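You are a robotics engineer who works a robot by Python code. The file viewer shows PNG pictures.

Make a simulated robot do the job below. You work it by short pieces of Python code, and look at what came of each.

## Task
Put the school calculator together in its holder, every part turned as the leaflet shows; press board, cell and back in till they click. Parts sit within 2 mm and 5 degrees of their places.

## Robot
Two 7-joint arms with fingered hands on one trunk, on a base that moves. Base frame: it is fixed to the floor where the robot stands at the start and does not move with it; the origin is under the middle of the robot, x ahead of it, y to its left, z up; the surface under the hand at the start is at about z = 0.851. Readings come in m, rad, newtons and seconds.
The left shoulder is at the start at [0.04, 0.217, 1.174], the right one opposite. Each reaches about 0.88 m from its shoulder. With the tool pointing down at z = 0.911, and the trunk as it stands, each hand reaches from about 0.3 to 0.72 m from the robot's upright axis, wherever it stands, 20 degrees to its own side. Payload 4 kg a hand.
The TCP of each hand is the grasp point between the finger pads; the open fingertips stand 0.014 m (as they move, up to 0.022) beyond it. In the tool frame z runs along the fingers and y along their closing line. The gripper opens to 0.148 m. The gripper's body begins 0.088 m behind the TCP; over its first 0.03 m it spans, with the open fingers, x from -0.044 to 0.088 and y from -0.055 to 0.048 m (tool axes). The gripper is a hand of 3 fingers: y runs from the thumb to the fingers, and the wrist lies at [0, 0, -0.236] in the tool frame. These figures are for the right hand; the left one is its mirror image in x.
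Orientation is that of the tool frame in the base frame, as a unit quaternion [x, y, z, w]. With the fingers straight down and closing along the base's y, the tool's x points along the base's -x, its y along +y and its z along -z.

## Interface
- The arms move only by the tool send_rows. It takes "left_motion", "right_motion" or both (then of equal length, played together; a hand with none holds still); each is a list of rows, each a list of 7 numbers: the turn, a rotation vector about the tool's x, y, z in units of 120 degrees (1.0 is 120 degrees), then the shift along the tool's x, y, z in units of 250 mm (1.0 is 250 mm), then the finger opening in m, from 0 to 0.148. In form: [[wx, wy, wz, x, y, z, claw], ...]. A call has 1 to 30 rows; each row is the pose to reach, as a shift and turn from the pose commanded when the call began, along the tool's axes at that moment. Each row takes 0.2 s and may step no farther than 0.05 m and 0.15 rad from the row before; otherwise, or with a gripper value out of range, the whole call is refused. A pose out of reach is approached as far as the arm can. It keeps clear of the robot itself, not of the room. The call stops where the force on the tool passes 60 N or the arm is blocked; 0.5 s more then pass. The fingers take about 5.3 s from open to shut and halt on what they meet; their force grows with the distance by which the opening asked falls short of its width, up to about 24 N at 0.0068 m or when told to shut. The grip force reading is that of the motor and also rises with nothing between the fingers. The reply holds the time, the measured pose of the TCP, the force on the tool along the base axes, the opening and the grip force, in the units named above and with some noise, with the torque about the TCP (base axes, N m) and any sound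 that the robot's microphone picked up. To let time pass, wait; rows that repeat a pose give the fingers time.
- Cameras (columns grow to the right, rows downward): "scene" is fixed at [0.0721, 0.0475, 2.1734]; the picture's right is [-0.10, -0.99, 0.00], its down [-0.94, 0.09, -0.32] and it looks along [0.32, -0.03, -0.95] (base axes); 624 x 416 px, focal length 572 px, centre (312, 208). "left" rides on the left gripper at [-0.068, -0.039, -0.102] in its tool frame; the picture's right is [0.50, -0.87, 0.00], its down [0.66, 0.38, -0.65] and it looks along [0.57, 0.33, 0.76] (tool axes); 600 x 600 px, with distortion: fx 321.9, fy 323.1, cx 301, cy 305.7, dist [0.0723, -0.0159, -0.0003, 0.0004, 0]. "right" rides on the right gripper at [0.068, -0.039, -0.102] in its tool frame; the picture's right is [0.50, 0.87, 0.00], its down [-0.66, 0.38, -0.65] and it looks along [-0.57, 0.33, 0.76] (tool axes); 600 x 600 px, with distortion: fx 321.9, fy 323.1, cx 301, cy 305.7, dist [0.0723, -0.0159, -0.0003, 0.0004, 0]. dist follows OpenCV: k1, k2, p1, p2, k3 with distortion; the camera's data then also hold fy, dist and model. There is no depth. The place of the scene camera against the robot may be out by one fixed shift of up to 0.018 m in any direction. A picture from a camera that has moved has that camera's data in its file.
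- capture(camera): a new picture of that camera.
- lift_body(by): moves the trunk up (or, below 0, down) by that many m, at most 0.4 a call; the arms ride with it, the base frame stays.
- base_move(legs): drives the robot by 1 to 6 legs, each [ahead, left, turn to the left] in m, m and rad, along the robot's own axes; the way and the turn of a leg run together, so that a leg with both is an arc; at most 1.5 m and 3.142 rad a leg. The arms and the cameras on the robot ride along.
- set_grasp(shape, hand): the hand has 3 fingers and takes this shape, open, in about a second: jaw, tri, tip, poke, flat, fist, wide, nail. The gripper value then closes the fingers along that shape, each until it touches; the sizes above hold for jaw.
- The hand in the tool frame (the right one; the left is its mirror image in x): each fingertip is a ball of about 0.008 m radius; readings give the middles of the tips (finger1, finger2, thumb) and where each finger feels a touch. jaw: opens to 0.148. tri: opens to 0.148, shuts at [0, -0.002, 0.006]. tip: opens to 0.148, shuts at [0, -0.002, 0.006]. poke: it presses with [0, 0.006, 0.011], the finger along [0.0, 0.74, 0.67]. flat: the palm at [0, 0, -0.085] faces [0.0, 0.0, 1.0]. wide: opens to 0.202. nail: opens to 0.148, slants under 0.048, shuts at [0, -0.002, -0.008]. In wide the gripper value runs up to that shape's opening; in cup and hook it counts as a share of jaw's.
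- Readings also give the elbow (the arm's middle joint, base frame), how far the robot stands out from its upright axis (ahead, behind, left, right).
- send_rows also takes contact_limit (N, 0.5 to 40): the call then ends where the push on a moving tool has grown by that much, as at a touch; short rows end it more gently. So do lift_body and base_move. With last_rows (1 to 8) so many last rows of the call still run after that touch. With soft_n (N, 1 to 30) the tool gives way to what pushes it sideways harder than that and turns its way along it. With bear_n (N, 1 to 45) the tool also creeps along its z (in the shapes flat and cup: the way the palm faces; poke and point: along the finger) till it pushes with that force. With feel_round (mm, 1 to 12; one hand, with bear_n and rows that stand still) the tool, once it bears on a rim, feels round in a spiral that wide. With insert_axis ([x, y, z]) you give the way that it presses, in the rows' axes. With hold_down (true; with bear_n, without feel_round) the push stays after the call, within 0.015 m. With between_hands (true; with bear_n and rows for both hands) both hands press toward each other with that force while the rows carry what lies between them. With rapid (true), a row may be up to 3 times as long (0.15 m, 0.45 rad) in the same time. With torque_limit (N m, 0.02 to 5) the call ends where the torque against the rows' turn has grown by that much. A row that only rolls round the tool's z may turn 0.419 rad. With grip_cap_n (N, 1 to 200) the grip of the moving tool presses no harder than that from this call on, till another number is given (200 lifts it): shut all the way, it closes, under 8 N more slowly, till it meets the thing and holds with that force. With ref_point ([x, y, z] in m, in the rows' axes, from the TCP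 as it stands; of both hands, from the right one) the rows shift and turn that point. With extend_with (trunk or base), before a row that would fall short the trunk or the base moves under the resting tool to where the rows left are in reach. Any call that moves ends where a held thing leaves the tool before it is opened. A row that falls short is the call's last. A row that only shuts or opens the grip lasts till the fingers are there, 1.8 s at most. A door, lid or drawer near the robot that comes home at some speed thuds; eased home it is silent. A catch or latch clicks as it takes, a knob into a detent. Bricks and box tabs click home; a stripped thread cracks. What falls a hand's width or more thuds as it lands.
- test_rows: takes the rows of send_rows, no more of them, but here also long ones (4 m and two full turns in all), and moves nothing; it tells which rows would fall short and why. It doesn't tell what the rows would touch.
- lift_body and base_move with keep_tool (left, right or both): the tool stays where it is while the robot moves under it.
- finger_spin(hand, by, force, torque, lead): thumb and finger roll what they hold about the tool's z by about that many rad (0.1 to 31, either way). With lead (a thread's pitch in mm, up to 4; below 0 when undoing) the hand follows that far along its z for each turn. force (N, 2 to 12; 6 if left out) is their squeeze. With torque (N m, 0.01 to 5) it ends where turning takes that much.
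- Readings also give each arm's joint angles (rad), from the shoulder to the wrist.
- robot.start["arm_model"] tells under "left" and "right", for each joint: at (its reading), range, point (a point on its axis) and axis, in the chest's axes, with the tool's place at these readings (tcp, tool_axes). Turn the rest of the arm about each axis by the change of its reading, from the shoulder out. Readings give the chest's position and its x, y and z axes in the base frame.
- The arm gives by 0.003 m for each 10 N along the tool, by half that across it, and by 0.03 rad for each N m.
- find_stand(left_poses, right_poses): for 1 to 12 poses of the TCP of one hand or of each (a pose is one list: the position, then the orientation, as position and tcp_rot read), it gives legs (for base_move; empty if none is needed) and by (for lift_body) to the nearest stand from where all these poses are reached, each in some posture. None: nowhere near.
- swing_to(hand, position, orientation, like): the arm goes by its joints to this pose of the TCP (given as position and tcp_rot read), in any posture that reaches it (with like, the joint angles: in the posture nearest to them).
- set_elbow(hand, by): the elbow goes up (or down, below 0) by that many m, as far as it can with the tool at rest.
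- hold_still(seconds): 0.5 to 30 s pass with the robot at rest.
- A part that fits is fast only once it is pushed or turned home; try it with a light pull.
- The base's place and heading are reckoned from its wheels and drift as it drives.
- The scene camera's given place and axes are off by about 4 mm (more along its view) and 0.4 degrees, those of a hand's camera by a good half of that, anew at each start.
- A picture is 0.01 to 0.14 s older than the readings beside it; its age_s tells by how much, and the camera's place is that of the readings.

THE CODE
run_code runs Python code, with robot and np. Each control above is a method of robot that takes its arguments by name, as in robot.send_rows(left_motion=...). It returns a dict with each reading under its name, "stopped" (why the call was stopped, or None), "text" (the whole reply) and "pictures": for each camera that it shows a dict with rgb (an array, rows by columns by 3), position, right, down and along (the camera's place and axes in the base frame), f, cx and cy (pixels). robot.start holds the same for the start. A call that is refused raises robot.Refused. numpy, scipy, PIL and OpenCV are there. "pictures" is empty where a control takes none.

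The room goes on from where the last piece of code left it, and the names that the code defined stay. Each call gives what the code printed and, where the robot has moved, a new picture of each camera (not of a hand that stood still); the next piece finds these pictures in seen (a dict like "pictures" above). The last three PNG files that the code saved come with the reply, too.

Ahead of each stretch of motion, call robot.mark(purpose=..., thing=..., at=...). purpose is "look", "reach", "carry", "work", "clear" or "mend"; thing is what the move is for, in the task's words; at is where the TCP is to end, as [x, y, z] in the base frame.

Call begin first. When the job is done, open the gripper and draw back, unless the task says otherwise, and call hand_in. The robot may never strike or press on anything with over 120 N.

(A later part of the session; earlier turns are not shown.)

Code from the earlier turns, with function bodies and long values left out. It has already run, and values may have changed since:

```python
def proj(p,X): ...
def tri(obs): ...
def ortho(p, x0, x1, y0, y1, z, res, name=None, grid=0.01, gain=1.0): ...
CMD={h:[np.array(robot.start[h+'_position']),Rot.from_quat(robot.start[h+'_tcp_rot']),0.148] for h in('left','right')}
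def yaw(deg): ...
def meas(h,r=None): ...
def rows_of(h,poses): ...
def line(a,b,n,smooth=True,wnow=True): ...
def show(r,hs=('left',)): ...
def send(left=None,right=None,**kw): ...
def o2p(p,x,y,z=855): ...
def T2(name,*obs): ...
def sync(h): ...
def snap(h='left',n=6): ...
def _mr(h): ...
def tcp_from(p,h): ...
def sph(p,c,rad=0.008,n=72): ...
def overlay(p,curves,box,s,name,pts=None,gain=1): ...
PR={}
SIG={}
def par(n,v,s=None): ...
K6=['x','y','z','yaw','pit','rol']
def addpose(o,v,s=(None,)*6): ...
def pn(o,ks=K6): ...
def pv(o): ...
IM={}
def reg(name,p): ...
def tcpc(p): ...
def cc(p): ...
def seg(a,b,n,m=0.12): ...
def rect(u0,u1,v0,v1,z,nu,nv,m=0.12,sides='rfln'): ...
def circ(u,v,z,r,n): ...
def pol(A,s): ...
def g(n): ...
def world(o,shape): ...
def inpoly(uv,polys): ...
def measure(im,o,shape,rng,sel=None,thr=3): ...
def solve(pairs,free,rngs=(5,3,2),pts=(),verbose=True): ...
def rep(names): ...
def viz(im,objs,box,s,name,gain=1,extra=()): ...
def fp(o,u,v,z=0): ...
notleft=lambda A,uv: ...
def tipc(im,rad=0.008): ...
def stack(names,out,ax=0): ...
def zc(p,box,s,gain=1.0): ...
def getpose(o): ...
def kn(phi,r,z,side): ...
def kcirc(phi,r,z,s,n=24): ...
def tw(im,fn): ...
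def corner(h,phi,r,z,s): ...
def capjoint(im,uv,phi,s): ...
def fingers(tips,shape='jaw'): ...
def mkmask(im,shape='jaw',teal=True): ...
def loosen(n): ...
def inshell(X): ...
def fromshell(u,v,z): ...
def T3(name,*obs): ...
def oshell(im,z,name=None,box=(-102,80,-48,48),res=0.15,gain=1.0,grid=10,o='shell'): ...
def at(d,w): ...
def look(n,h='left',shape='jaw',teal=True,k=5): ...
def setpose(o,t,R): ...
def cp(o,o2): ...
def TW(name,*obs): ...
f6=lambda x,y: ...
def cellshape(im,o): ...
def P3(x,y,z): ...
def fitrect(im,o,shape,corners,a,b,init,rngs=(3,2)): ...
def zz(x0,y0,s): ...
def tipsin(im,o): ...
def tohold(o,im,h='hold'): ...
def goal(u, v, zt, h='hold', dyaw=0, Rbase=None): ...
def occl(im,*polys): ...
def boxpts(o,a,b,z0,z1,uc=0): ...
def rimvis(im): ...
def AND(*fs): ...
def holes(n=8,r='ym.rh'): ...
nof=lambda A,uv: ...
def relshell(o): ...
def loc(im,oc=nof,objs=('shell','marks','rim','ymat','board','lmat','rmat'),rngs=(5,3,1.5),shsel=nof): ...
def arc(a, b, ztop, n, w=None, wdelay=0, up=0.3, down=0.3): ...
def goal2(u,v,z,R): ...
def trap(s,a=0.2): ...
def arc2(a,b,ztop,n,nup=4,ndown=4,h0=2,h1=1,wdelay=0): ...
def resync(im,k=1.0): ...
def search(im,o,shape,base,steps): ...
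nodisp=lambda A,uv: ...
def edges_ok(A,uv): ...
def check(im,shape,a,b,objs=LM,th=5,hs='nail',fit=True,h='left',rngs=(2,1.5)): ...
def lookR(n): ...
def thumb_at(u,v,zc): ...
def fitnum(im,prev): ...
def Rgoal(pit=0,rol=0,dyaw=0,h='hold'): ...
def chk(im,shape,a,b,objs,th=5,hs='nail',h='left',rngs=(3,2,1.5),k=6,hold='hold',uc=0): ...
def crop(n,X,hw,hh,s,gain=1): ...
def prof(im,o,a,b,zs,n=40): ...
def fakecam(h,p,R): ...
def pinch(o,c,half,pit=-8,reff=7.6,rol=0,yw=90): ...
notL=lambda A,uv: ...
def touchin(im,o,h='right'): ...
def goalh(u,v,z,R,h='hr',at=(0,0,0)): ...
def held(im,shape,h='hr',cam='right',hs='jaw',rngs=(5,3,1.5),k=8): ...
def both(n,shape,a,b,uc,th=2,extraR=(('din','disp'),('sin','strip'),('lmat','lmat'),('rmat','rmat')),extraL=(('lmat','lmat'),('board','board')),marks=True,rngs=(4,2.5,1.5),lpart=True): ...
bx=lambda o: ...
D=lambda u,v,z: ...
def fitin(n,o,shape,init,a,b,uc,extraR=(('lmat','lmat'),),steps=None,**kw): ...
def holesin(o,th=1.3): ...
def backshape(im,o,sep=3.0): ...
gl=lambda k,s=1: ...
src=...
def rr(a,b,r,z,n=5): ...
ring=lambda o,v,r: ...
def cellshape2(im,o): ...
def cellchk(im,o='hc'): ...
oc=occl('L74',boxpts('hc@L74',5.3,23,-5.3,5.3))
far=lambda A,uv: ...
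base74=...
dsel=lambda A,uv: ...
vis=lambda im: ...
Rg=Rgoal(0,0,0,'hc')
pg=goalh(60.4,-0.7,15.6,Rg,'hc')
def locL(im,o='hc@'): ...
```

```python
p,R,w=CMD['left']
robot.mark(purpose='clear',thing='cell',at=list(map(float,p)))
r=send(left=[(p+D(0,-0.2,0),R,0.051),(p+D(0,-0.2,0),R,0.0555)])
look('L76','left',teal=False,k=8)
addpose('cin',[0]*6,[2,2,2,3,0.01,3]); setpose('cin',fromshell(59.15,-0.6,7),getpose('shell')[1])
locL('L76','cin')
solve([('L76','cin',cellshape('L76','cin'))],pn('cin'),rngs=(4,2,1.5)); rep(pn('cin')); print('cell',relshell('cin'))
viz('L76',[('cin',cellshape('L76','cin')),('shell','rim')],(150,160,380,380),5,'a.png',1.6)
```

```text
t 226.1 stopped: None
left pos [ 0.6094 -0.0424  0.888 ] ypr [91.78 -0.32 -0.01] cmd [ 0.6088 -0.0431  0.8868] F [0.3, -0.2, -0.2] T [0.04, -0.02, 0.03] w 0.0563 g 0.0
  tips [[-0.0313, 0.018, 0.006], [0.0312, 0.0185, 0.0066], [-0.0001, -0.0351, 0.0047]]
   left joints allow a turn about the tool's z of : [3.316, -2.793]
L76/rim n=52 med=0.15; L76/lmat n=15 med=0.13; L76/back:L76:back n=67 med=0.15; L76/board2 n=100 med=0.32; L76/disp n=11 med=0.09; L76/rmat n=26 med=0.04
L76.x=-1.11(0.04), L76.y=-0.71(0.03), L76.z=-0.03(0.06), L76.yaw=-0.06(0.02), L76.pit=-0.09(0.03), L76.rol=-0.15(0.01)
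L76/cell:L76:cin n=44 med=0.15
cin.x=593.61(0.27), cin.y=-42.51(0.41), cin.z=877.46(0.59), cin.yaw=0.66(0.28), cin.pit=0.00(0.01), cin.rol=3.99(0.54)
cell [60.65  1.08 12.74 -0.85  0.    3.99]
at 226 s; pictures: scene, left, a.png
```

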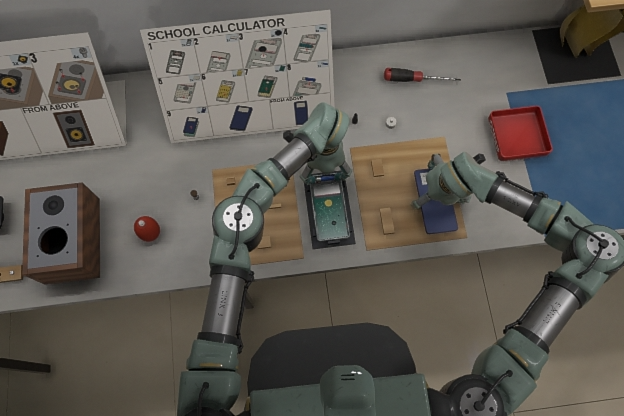

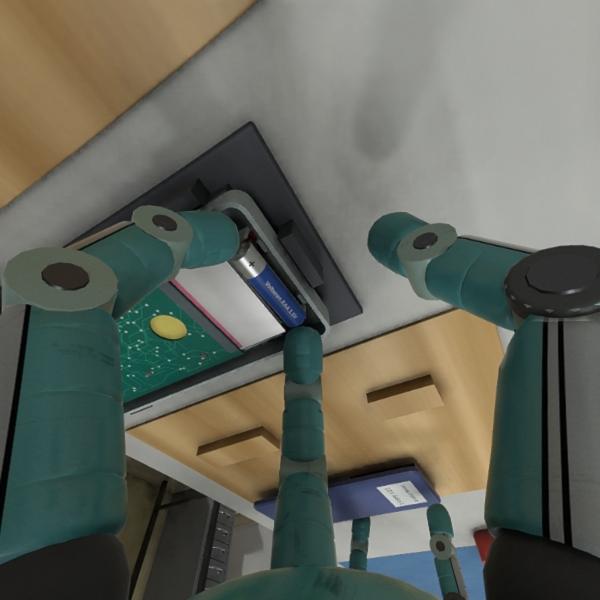

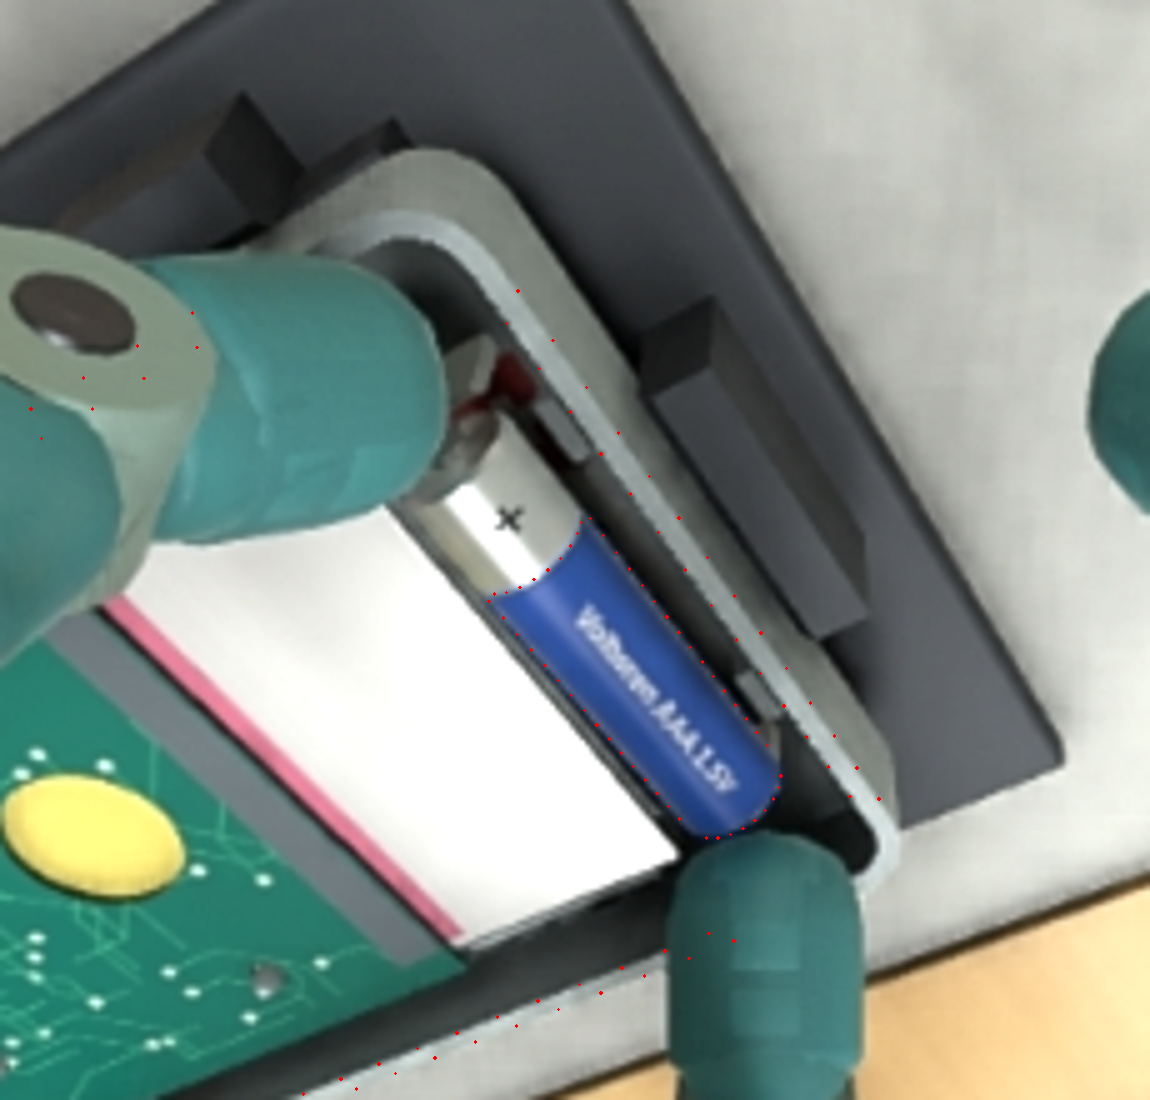

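```python
addpose('ct',[0]*6,[5,5,5,3,0.01,3]); cp('hc@L75','ct')
solve([('L75','ct',cellshape('L75','ct'))],pn('ct'),rngs=(2,1.5)); print('L75 free',relshell('ct'),'assumed',relshell('hc@L75'))
IM['L76']['mask'][:]=False
for z in (8,9,10,11,12,13):
    setpose('ct',fromshell(60.65-(12.74-z)*0.45,1.08-(12.74-z)*0.6,z),getpose('shell')[1])
    solve([('L76','ct',cellshape2('L76','ct'))],pn('ct',['x','y','yaw']),rngs=(2,1.5)); print(z,relshell('ct'))
SIG['ct.z']=10; solve([('L76','ct',cellshape2('L76','ct'))],pn('ct'),rngs=(2,1.5)); print('free',relshell('ct'))
s=snap('scene',12); reg('S2',s); print([PR[k] for k in pn('S1')],[PR[k] for k in pn('S2')])
cp('S1','S2')
uv=proj(cc('S2'),fromshell(59,0,10)).astype(int); b=(uv[0]-30,uv[1]-18,uv[0]+30,uv[1]+22)
viz('S2',[('ct',cellshape2('S2','ct')),('shell','rim')],b,18,'a.png',1.8)
zc(cc('L76'),(215,205,330,345),9,2.2).save('b.png')
```

```text
L75/cell:L75:ct n=49 med=0.07
L75 free [61.84  1.41 19.18 -1.13  0.23  2.06] assumed [60.41 -0.55 16.39 -0.09  0.23  0.16]
L76/cell:L76:ct+ n=57 med=0.49
8 [58.22 -2.19  8.    0.98  0.    0.  ]
L76/cell:L76:ct+ n=53 med=0.51
9 [58.84 -1.48  9.    0.53  0.    0.  ]
L76/cell:L76:ct+ n=51 med=0.39
10 [59.31 -1.08 10.    0.78  0.    0.  ]
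L76/cell:L76:ct+ n=48 med=0.27
11 [59.83 -0.62 11.    1.01  0.    0.  ]
L76/cell:L76:ct+ n=48 med=0.20
12 [60.33 -0.12 12.    1.12  0.    0.  ]
L76/cell:L76:ct+ n=47 med=0.07
13 [60.8   0.39 13.    1.19  0.    0.  ]
L76/cell:L76:ct+ n=51 med=0.12
free [61.24  1.92 13.99 -1.17  0.    5.08]
[0.0, 0.0, 0.0, 0.0, 0.0, 0.0] [0.0, 0.0, 0.0, 0.0, 0.0, 0.0]
at 226 s; pictures: a.png, b.png
```

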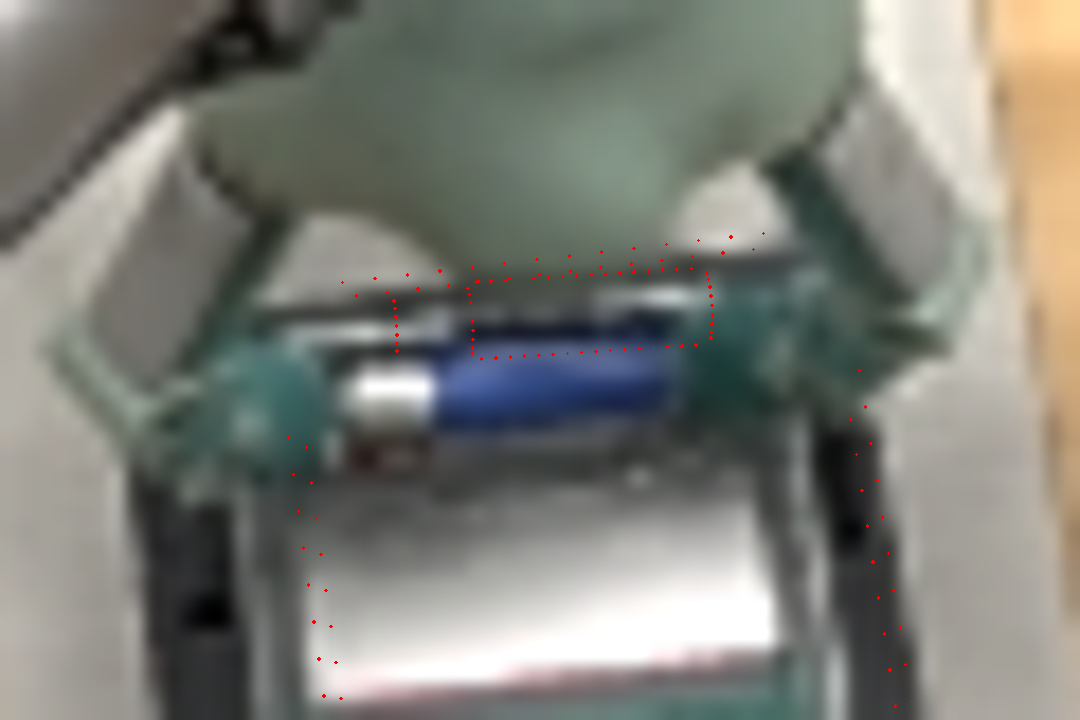

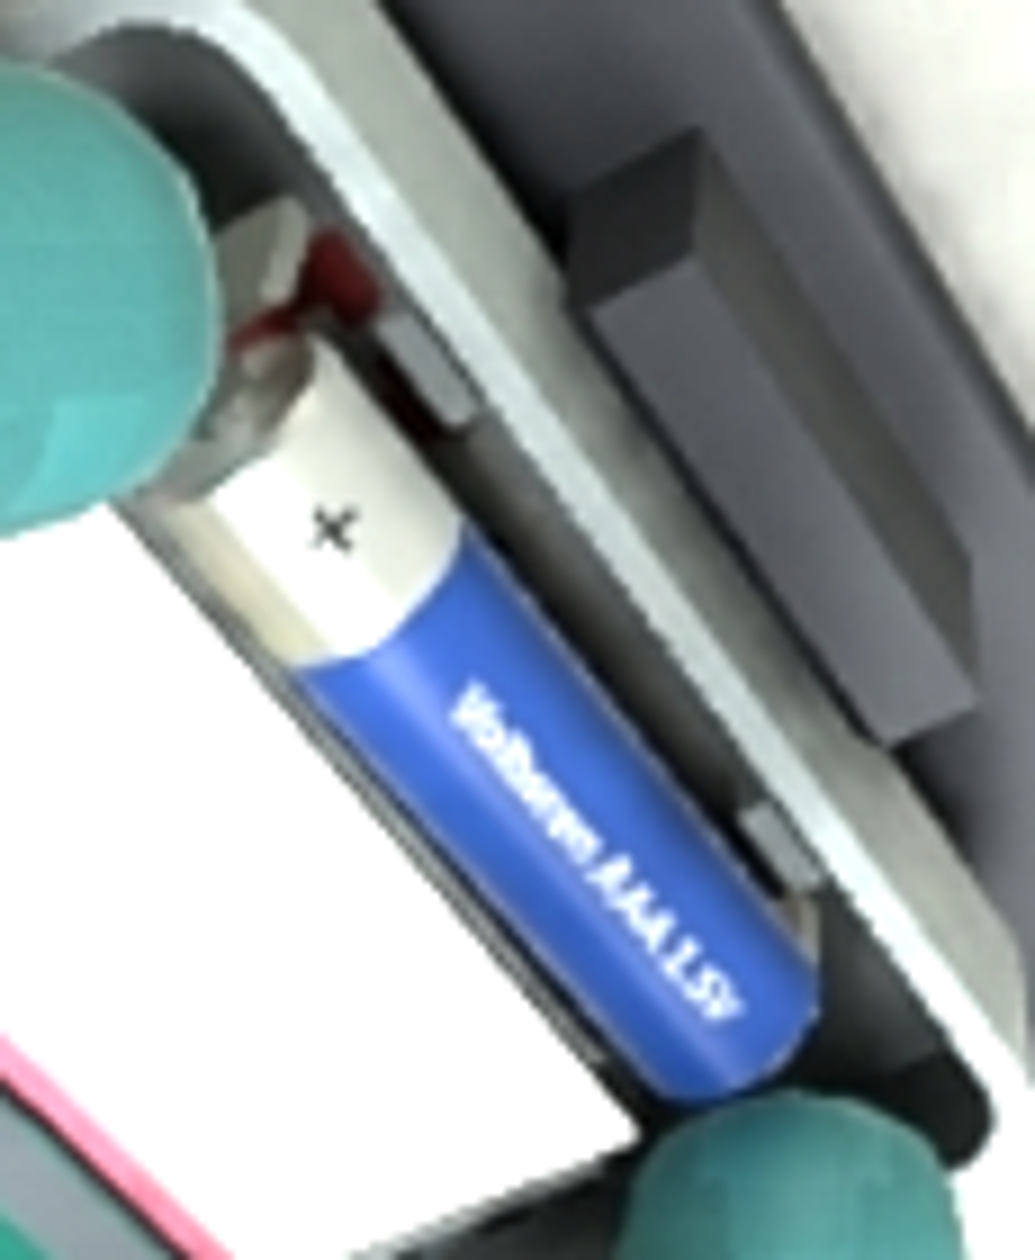

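```python
resync('L76',0.8)
Rp_=getpose('shell')[1]*yaw(90); pg=fromshell(64.0,-0.3,15.4+15.2+1.0)
robot.mark(purpose='work',thing='cell',at=list(map(float,fromshell(64,-0.3,25.7))))
r=send(left=arc2(CMD['left'],(pg,Rp_,0.008),fromshell(0,0,35)[2],13,nup=4,ndown=3,h0=3,h1=1,wdelay=3))
look('L77','left',teal=False,k=8)
setpose('cin',fromshell(59.2,-0.9,10),getpose('shell')[1]); locL('L77','cin'); print(tipsin('L77','shell').tolist())
viz('L77',[('cin',cellshape2('L77','cin')),('shell','rim')],(150,160,400,400),4.6,'a.png',1.6,extra=tipc('L77',0.0068))
```

```text
t 229.1 stopped: None
left pos [ 0.5977 -0.0447  0.8967] ypr [91.78 -0.32 -0.01] cmd [ 0.597  -0.0438  0.8963] F [0.3, -0.2, 0.8] T [0.03, -0.02, 0.03] w 0.0077 g 0.1
  tips [[-0.0102, 0.0053, 0.0045], [0.0096, 0.0057, 0.006], [-0.0002, -0.0117, 0.0061]]
   left joints allow a turn about the tool's z of : [3.316, -2.793]
L77/rim n=56 med=0.22; L77/lmat n=16 med=0.37; L77/back:L77:back n=54 med=0.16; L77/board2 n=38 med=0.29; L77/disp n=20 med=0.95; L77/rmat n=13 med=0.11
L77.x=-0.58(0.04), L77.y=0.15(0.03), L77.z=-0.34(0.09), L77.yaw=-0.01(0.02), L77.pit=0.08(0.05), L77.rol=-0.24(0.02)
[[59.0, 9.5, 27.3], [58.6, -10.3, 25.8], [76.0, -0.4, 25.7]]
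at 229 s; pictures: scene, left, a.png
```

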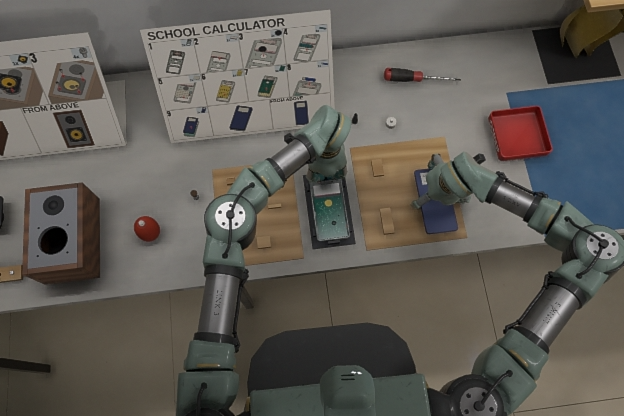

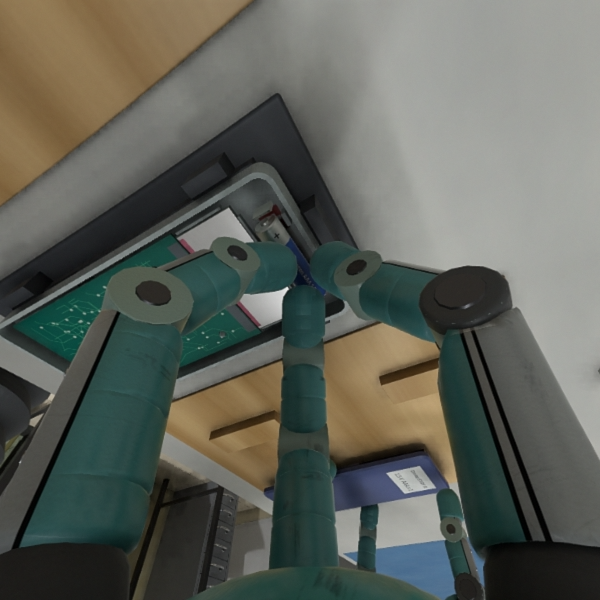

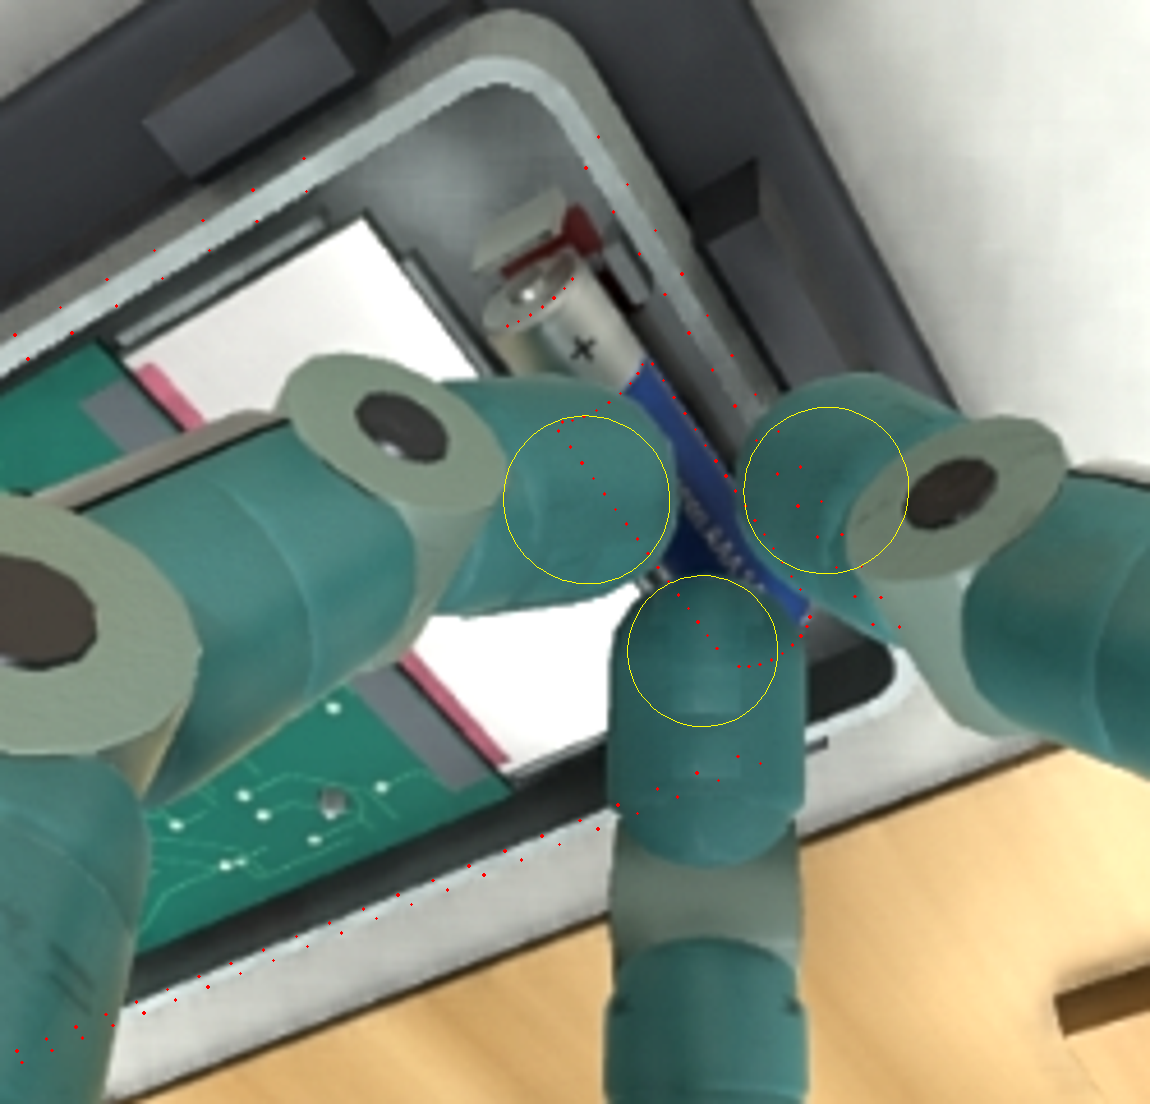

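```python
p,R,w=CMD['left']
r=send(left=[(p,R,w)]*8,bear_n=10)
look('L78','left',teal=False,k=8)
setpose('cin',fromshell(59.2,-0.7,5.5),getpose('shell')[1]); locL('L78','cin'); print(tipsin('L78','shell').tolist(),touchin('L78','shell','left'))
viz('L78',[('cin',cellshape2('L78','cin')),('shell','rim')],(150,160,400,400),4.6,'a.png',1.6,extra=tipc('L78',0.0068))
```

```text
t 230.9 stopped: None
left pos [ 0.5968 -0.0418  0.8886] ypr [91.78 -0.32 -0.01] cmd [ 0.5968 -0.0418  0.8886] F [0.8, 1.2, 10.8] T [0.09, 0.05, -0.03] w 0.0079 g 0.0
  tips [[-0.0104, 0.0057, 0.0061], [0.0099, 0.0055, 0.0052], [-0.0002, -0.0117, 0.0061]]
   left_mean force : [-0.2, 0.8, 5.62]
   left_touch : [[-0.008, 0.0047, 0.015], [0.0091, 0.0047, 0.0138], None]
   right_mean force : [0.09, 0.28, -0.05]
   left joints allow a turn about the tool's z of : [3.316, -2.793]
   heard : snap
L78/rim n=56 med=0.21; L78/lmat n=15 med=0.41; L78/back:L78:back n=46 med=0.16; L78/board2 n=50 med=0.31; L78/disp n=15 med=0.96; L78/rmat n=15 med=0.13
L78.x=-0.22(0.04), L78.y=-0.78(0.03), L78.z=-0.91(0.08), L78.yaw=-0.04(0.02), L78.pit=0.07(0.04), L78.rol=-0.19(0.02)
[[58.4, 10.3, 17.0], [58.7, -10.0, 17.9], [75.9, 0.1, 17.0]] [[59.4, 7.9, 8.1], [59.5, -9.2, 9.3], None]
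at 231 s; pictures: scene, left, a.png
```

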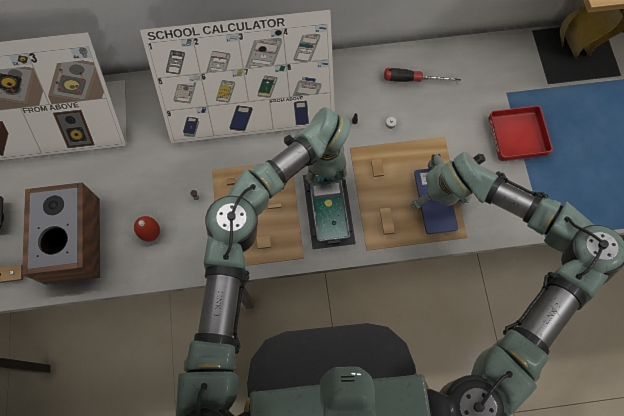

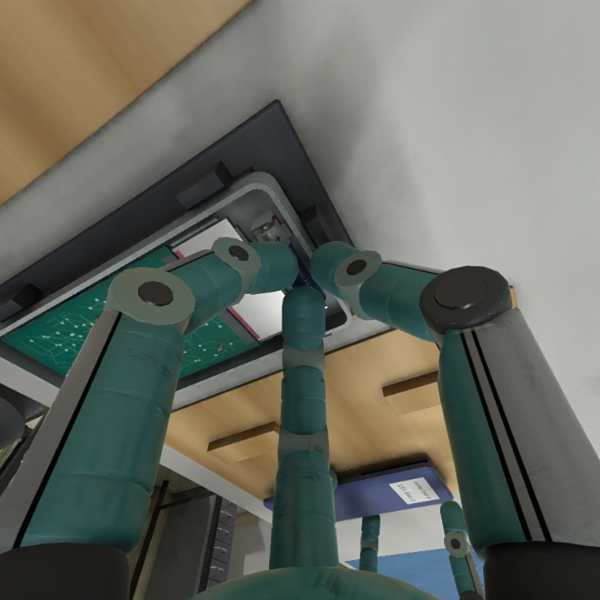

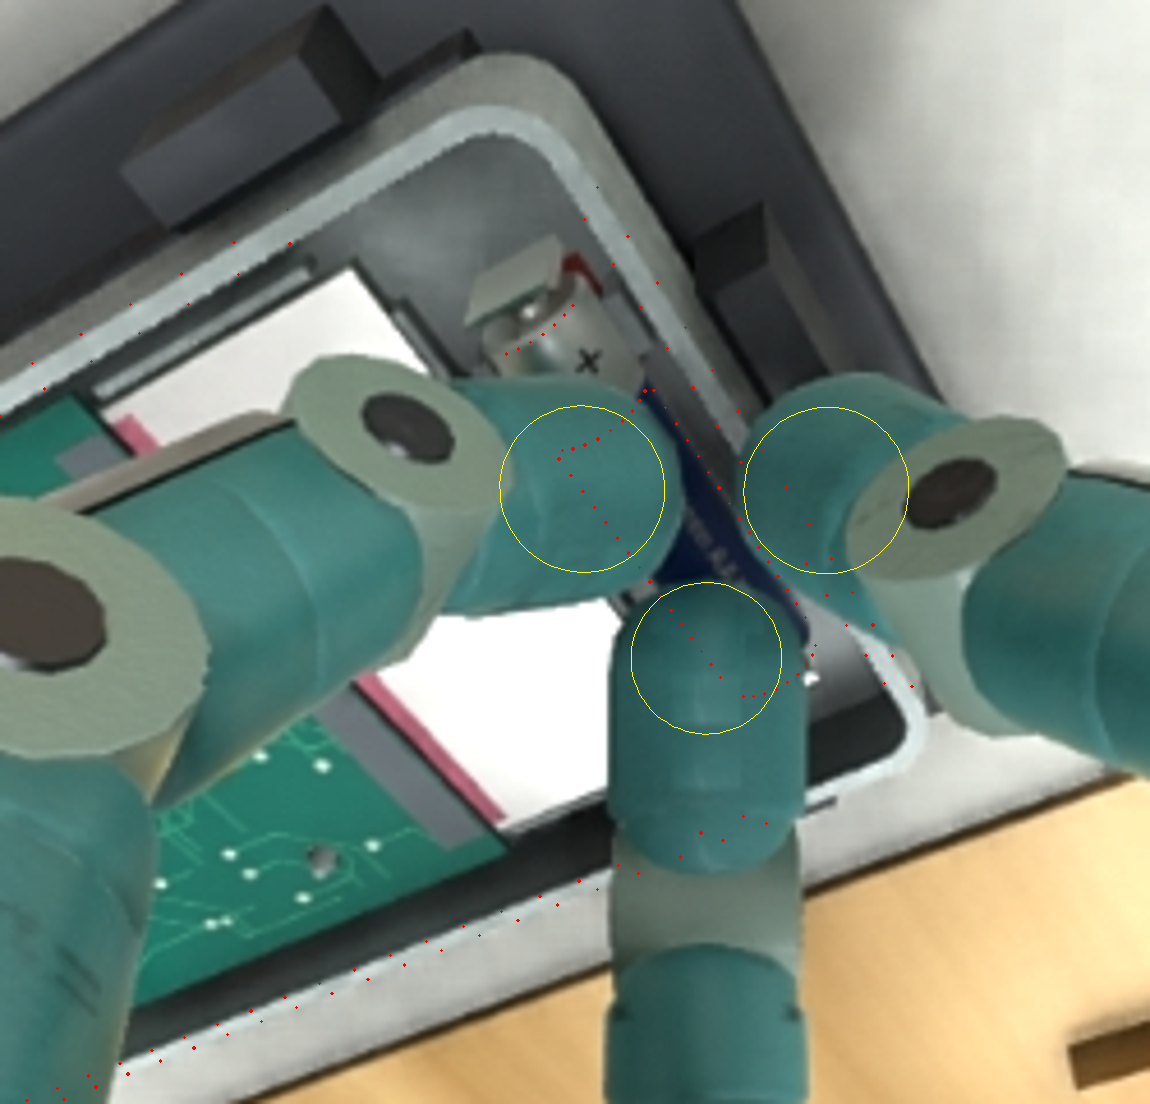

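```python
resync('L78',0.8); CMD['left'][0]=CMD['left'][0]+P3(0,0,-2.5)
robot.mark(purpose='clear',thing='cell',at=[0.585,0.155,0.93])
r=send(left=arc2(CMD['left'],(P3(585,155,930),yaw(115),0.11),0.93,17,nup=5,ndown=3,h0=2,h1=0,wdelay=2))
look('L79','left',teal=False,k=10); look('R79','right',teal=False,k=10)
solve([('L79','shell','rim',edges_ok),('L79','lmat','lmat'),('L79','back',backshape('L79','back'))],pn('L79'),rngs=(4,2,1.5)); rep(pn('L79'))
solve([('R79','back',backshape('R79','back')),('R79','rmat','rmat',lambda A,uv:A[:,1]>60),('R79','bin','board2')],pn('R79'),rngs=(4,2,1.5)); rep(pn('R79')); print(tipsin('R79','back'))
viz('L79',[('bin','boo'),('cin',cellshape2('L79','cin'))],(110,350,380,510),5,'a.png',1.3)
s=snap('scene',12); reg('S3',s); zc(s,(290,160,370,260),10,1.4).save('b.png')
viz('R79',[('back',backshape('R79','back'))],(100,100,520,460),2.8,'c.png',1.3,extra=tipc('R79',0.0068))
```

```text
t 234.9 stopped: None
left pos [0.5842 0.156  0.929 ] ypr [114.91  -0.15  -0.45] cmd [0.585 0.155 0.93 ] F [-0.4, 0.0, -0.6] T [0.02, 0.02, 0.03] w 0.1088 g 0.0
  tips [[-0.0537, 0.0309, 0.0062], [0.0539, 0.0318, 0.0054], [-0.0007, -0.0629, 0.0052]]
   left joints allow a turn about the tool's z of : [3.84, -2.618]
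L79/rim n=78 med=0.11; L79/lmat n=75 med=0.20; L79/back:L79:back n=18 med=0.16
L79.x=0.23(0.10), L79.y=-0.35(0.05), L79.z=-0.77(0.09), L79.yaw=0.04(0.02), L79.pit=-0.01(0.05), L79.rol=-0.07(0.03)
R79/back:R79:back n=91 med=0.11; R79/rmat n=19 med=1.38; R79/board2 n=27 med=0.59
R79.x=0.69(0.06), R79.y=-1.08(0.08), R79.z=0.26(0.14), R79.yaw=0.01(0.04), R79.pit=-0.02(0.07), R79.rol=-0.18(0.05)
[[ -3.7 -49.9  -3.1]
 [ -3.2  49.7  -3.5]
 [ 80.9  -0.1  17.9]]
at 235 s; pictures: scene, left, a.png, b.png, c.png
```

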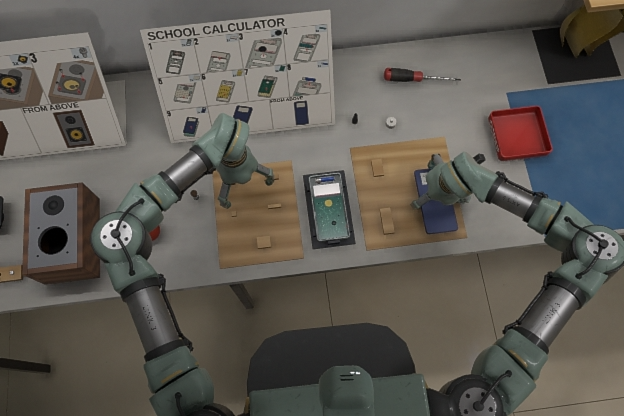

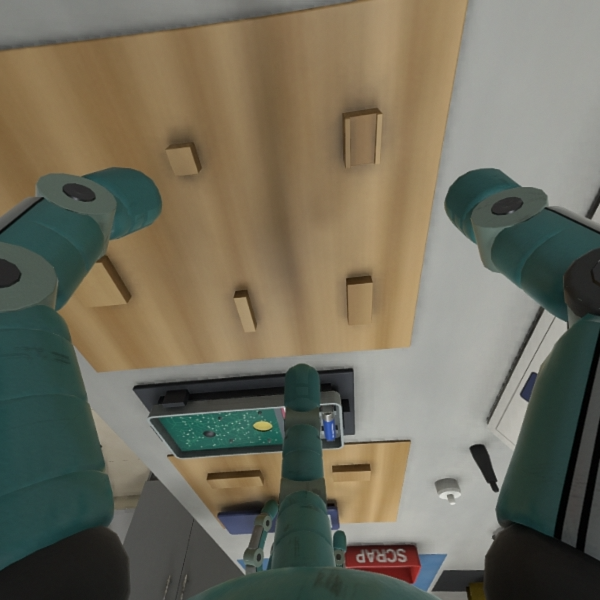

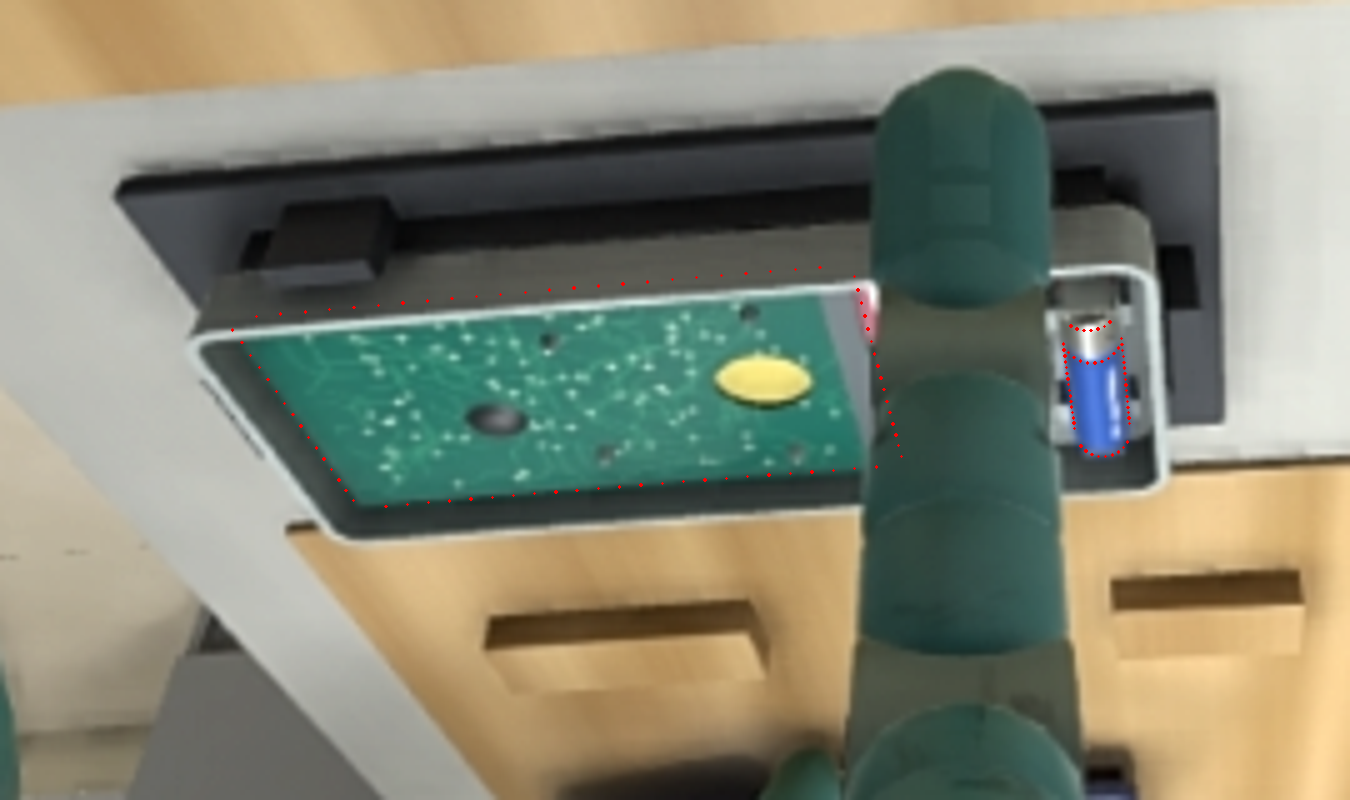

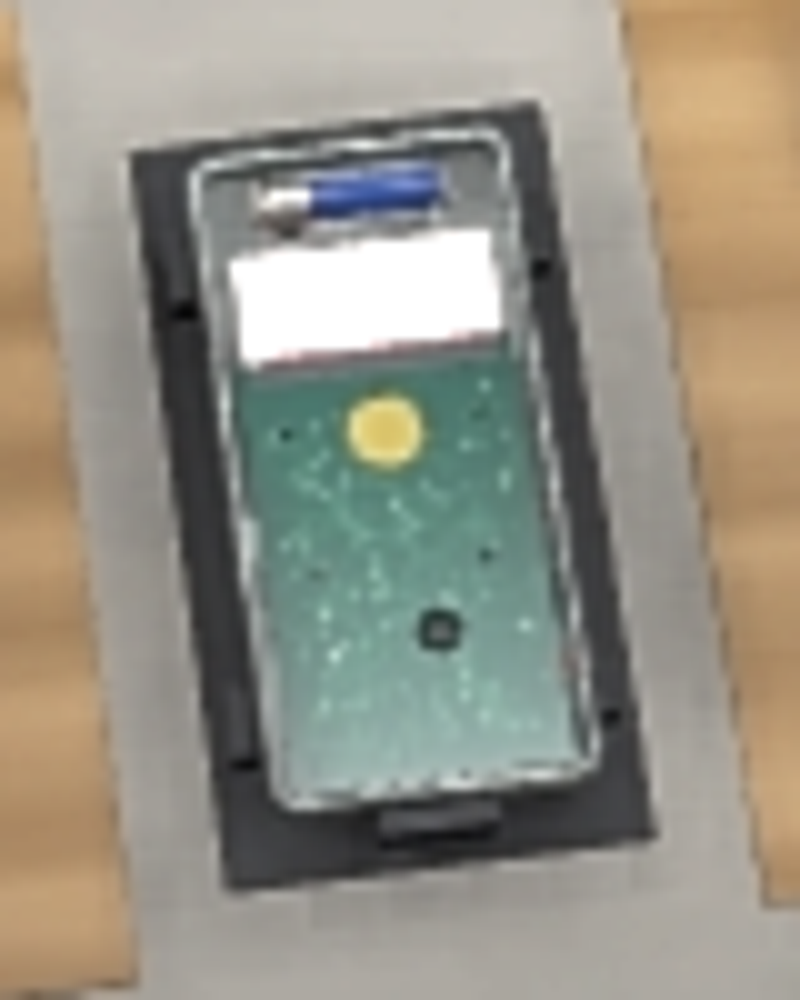

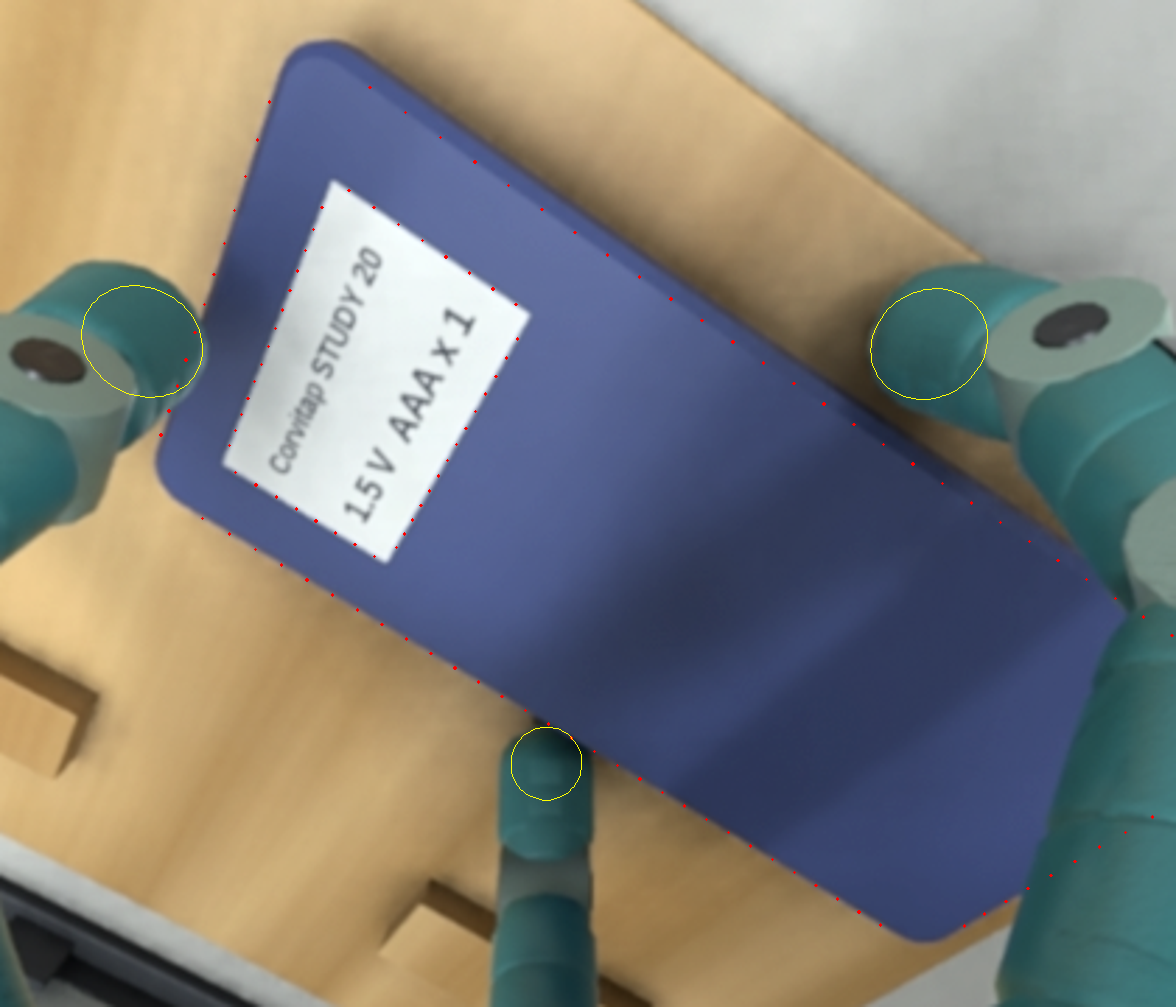

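```python
resync('R79',1.0)
p,R,w=CMD['right']; p=p+P3(0.2,0.5,-1.5)
robot.mark(purpose='reach',thing='back',at=list(map(float,p)))
r=send(right=[(p,R,0.100)]+[(p,R,0.076)]*5,grip_cap_n=3.5)
look('R80','right',teal=False,k=8); tohold('back','R80','hr'); search('R80','hr@R80',backshape('R80','hr@R80'),'hr',{'x':np.arange(-2,2.1,.5),'y':np.arange(-5,1.1,.5),'z':[-1.5,-.75,0,.75,1.5],'pit':[0,1]})
held('R80',backshape('R80','hr@R80'),rngs=(3,2,1.5))
viz('R80',[('hr@R80',backshape('R80','hr@R80'))],(100,100,520,460),2.6,'a.png',1.3,extra=tipc('R80',0.0068))
```

```text
t 241.0 stopped: None
right pos [ 0.5373 -0.3037  0.876 ] ypr [ 91.48  -0.06 -14.05] cmd [ 0.5372 -0.3049  0.8762] F [-0.8, -0.8, 0.2] T [0.01, -0.02, -0.01] w 0.0837 g 3.2
  tips [[0.0449, 0.0233, 0.0058], [-0.045, 0.0229, 0.0058], [-0.0005, -0.0493, 0.005]]
   left_mean force : [0.01, -0.47, 0.05]
   right_mean force : [0.03, 0.03, 0.01]
   right_touch : [[0.0403, 0.0235, 0.0062], [-0.0395, 0.0228, 0.0061], None]
   right joints allow a turn about the tool's z of : [2.967, -3.665]
search (77, (np.float64(-1.5), np.float64(-4.5), 0.75, 1))
R80/back:R80:hr@R80 n=78 med=0.09
hr.x=0.29(0.18), hr.y=20.51(0.06), hr.z=2.55(0.30), hr.yaw=-90.31(0.16), hr.pit=-13.05(0.20), hr.rol=-179.17(0.23)
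[[-2.2, -44.6, -3.2], [-1.4, 45.2, -4.3], [68.6, 0.6, 13.4]] [[-2.3, -40.1, -3.7], [-1.2, 39.7, -4.5], None]
rel [ -21.76 -259.14    3.71    0.3    -1.03    0.81]
at 245 s; pictures: scene, right, a.png
```

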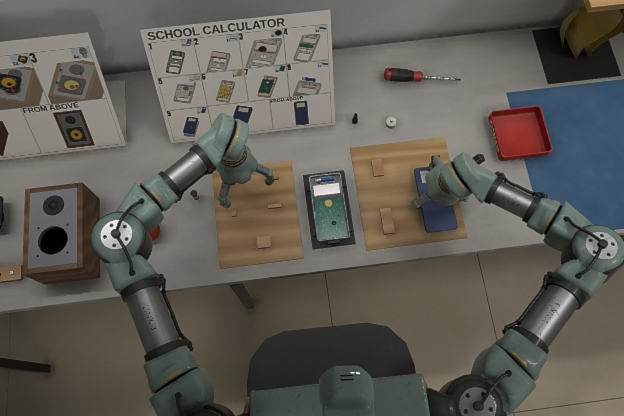

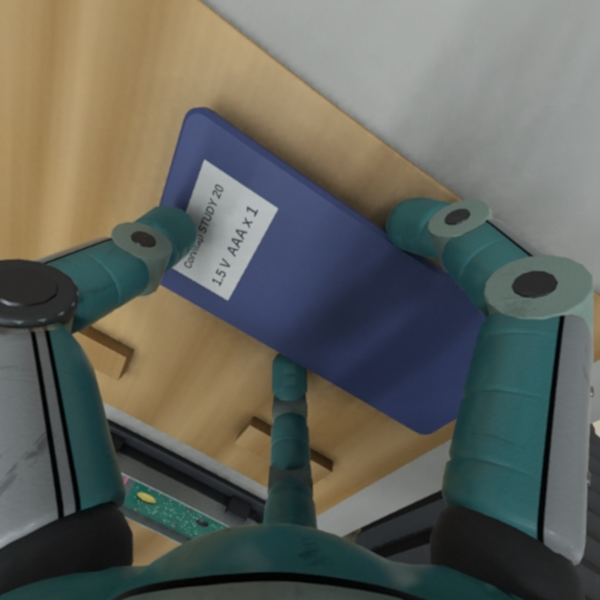

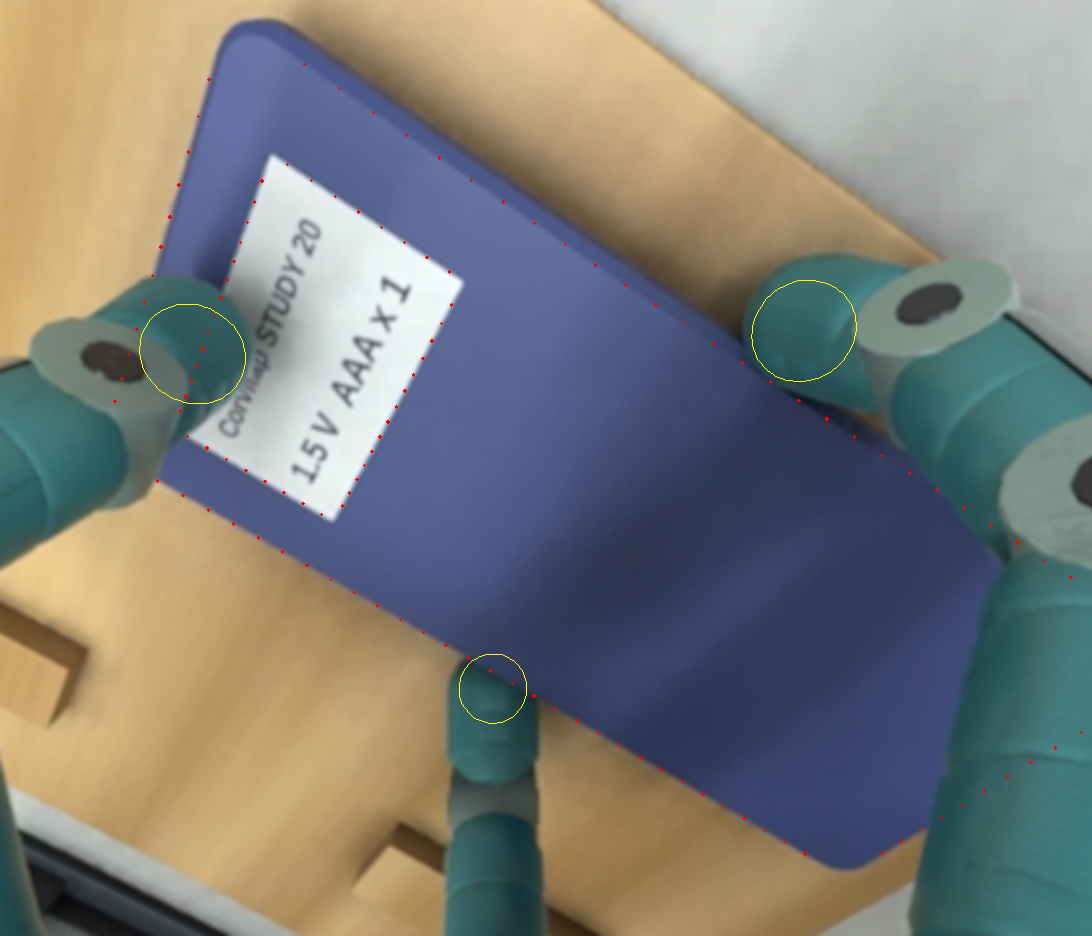

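```python
exec(src.replace("(2,s,(d2>sep)&(d1>0))]","(2,s,(d2>1)&(d1>0))]"))
Rg=Rgoal(0,0,0,'hr')
robot.mark(purpose='carry',thing='back',at=list(map(float,goalh(-12.02,0,17,Rg))))
p,R,w=CMD['right']
r=send(right=line(CMD['right'],(p+P3(0,0,8),R,w),3))
look('R81','right',teal=False,k=4)
held('R81',backshape('R81','hr@R81'),rngs=(4,2,1.5))
viz('R81',[('hr@R81',backshape('R81','hr@R81'))],(100,100,520,460),2.2,'a.png',1.3,extra=tipc('R81',0.0068))
```

```text
t 246.3 stopped: None
right pos [ 0.5382 -0.304   0.8839] ypr [ 91.48  -0.06 -14.05] cmd [ 0.5372 -0.3049  0.8842] F [-0.8, -0.2, -0.6] T [-0.03, 0.0, 0.0] w 0.0836 g 3.5
  tips [[0.0449, 0.0233, 0.0058], [-0.045, 0.0229, 0.0058], [-0.0005, -0.0493, 0.005]]
   right_touch : [[0.0384, 0.0235, 0.006], [-0.0391, 0.0229, 0.0059], None]
   right joints allow a turn about the tool's z of : [2.967, -3.665]
R81/back:R81:hr@R81 n=85 med=0.13
hr.x=0.22(0.16), hr.y=20.52(0.06), hr.z=2.68(0.28), hr.yaw=-90.27(0.14), hr.pit=-12.98(0.19), hr.rol=-179.15(0.23)
[[-2.2, -44.7, -3.0], [-1.4, 45.2, -4.2], [68.6, 0.6, 13.4]] [[-2.3, -38.2, -3.4], [-1.4, 39.3, -4.2], None]
rel [ -20.75 -259.05   11.12    0.29   -1.05    0.77]
at 248 s; pictures: scene, right, a.png
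```

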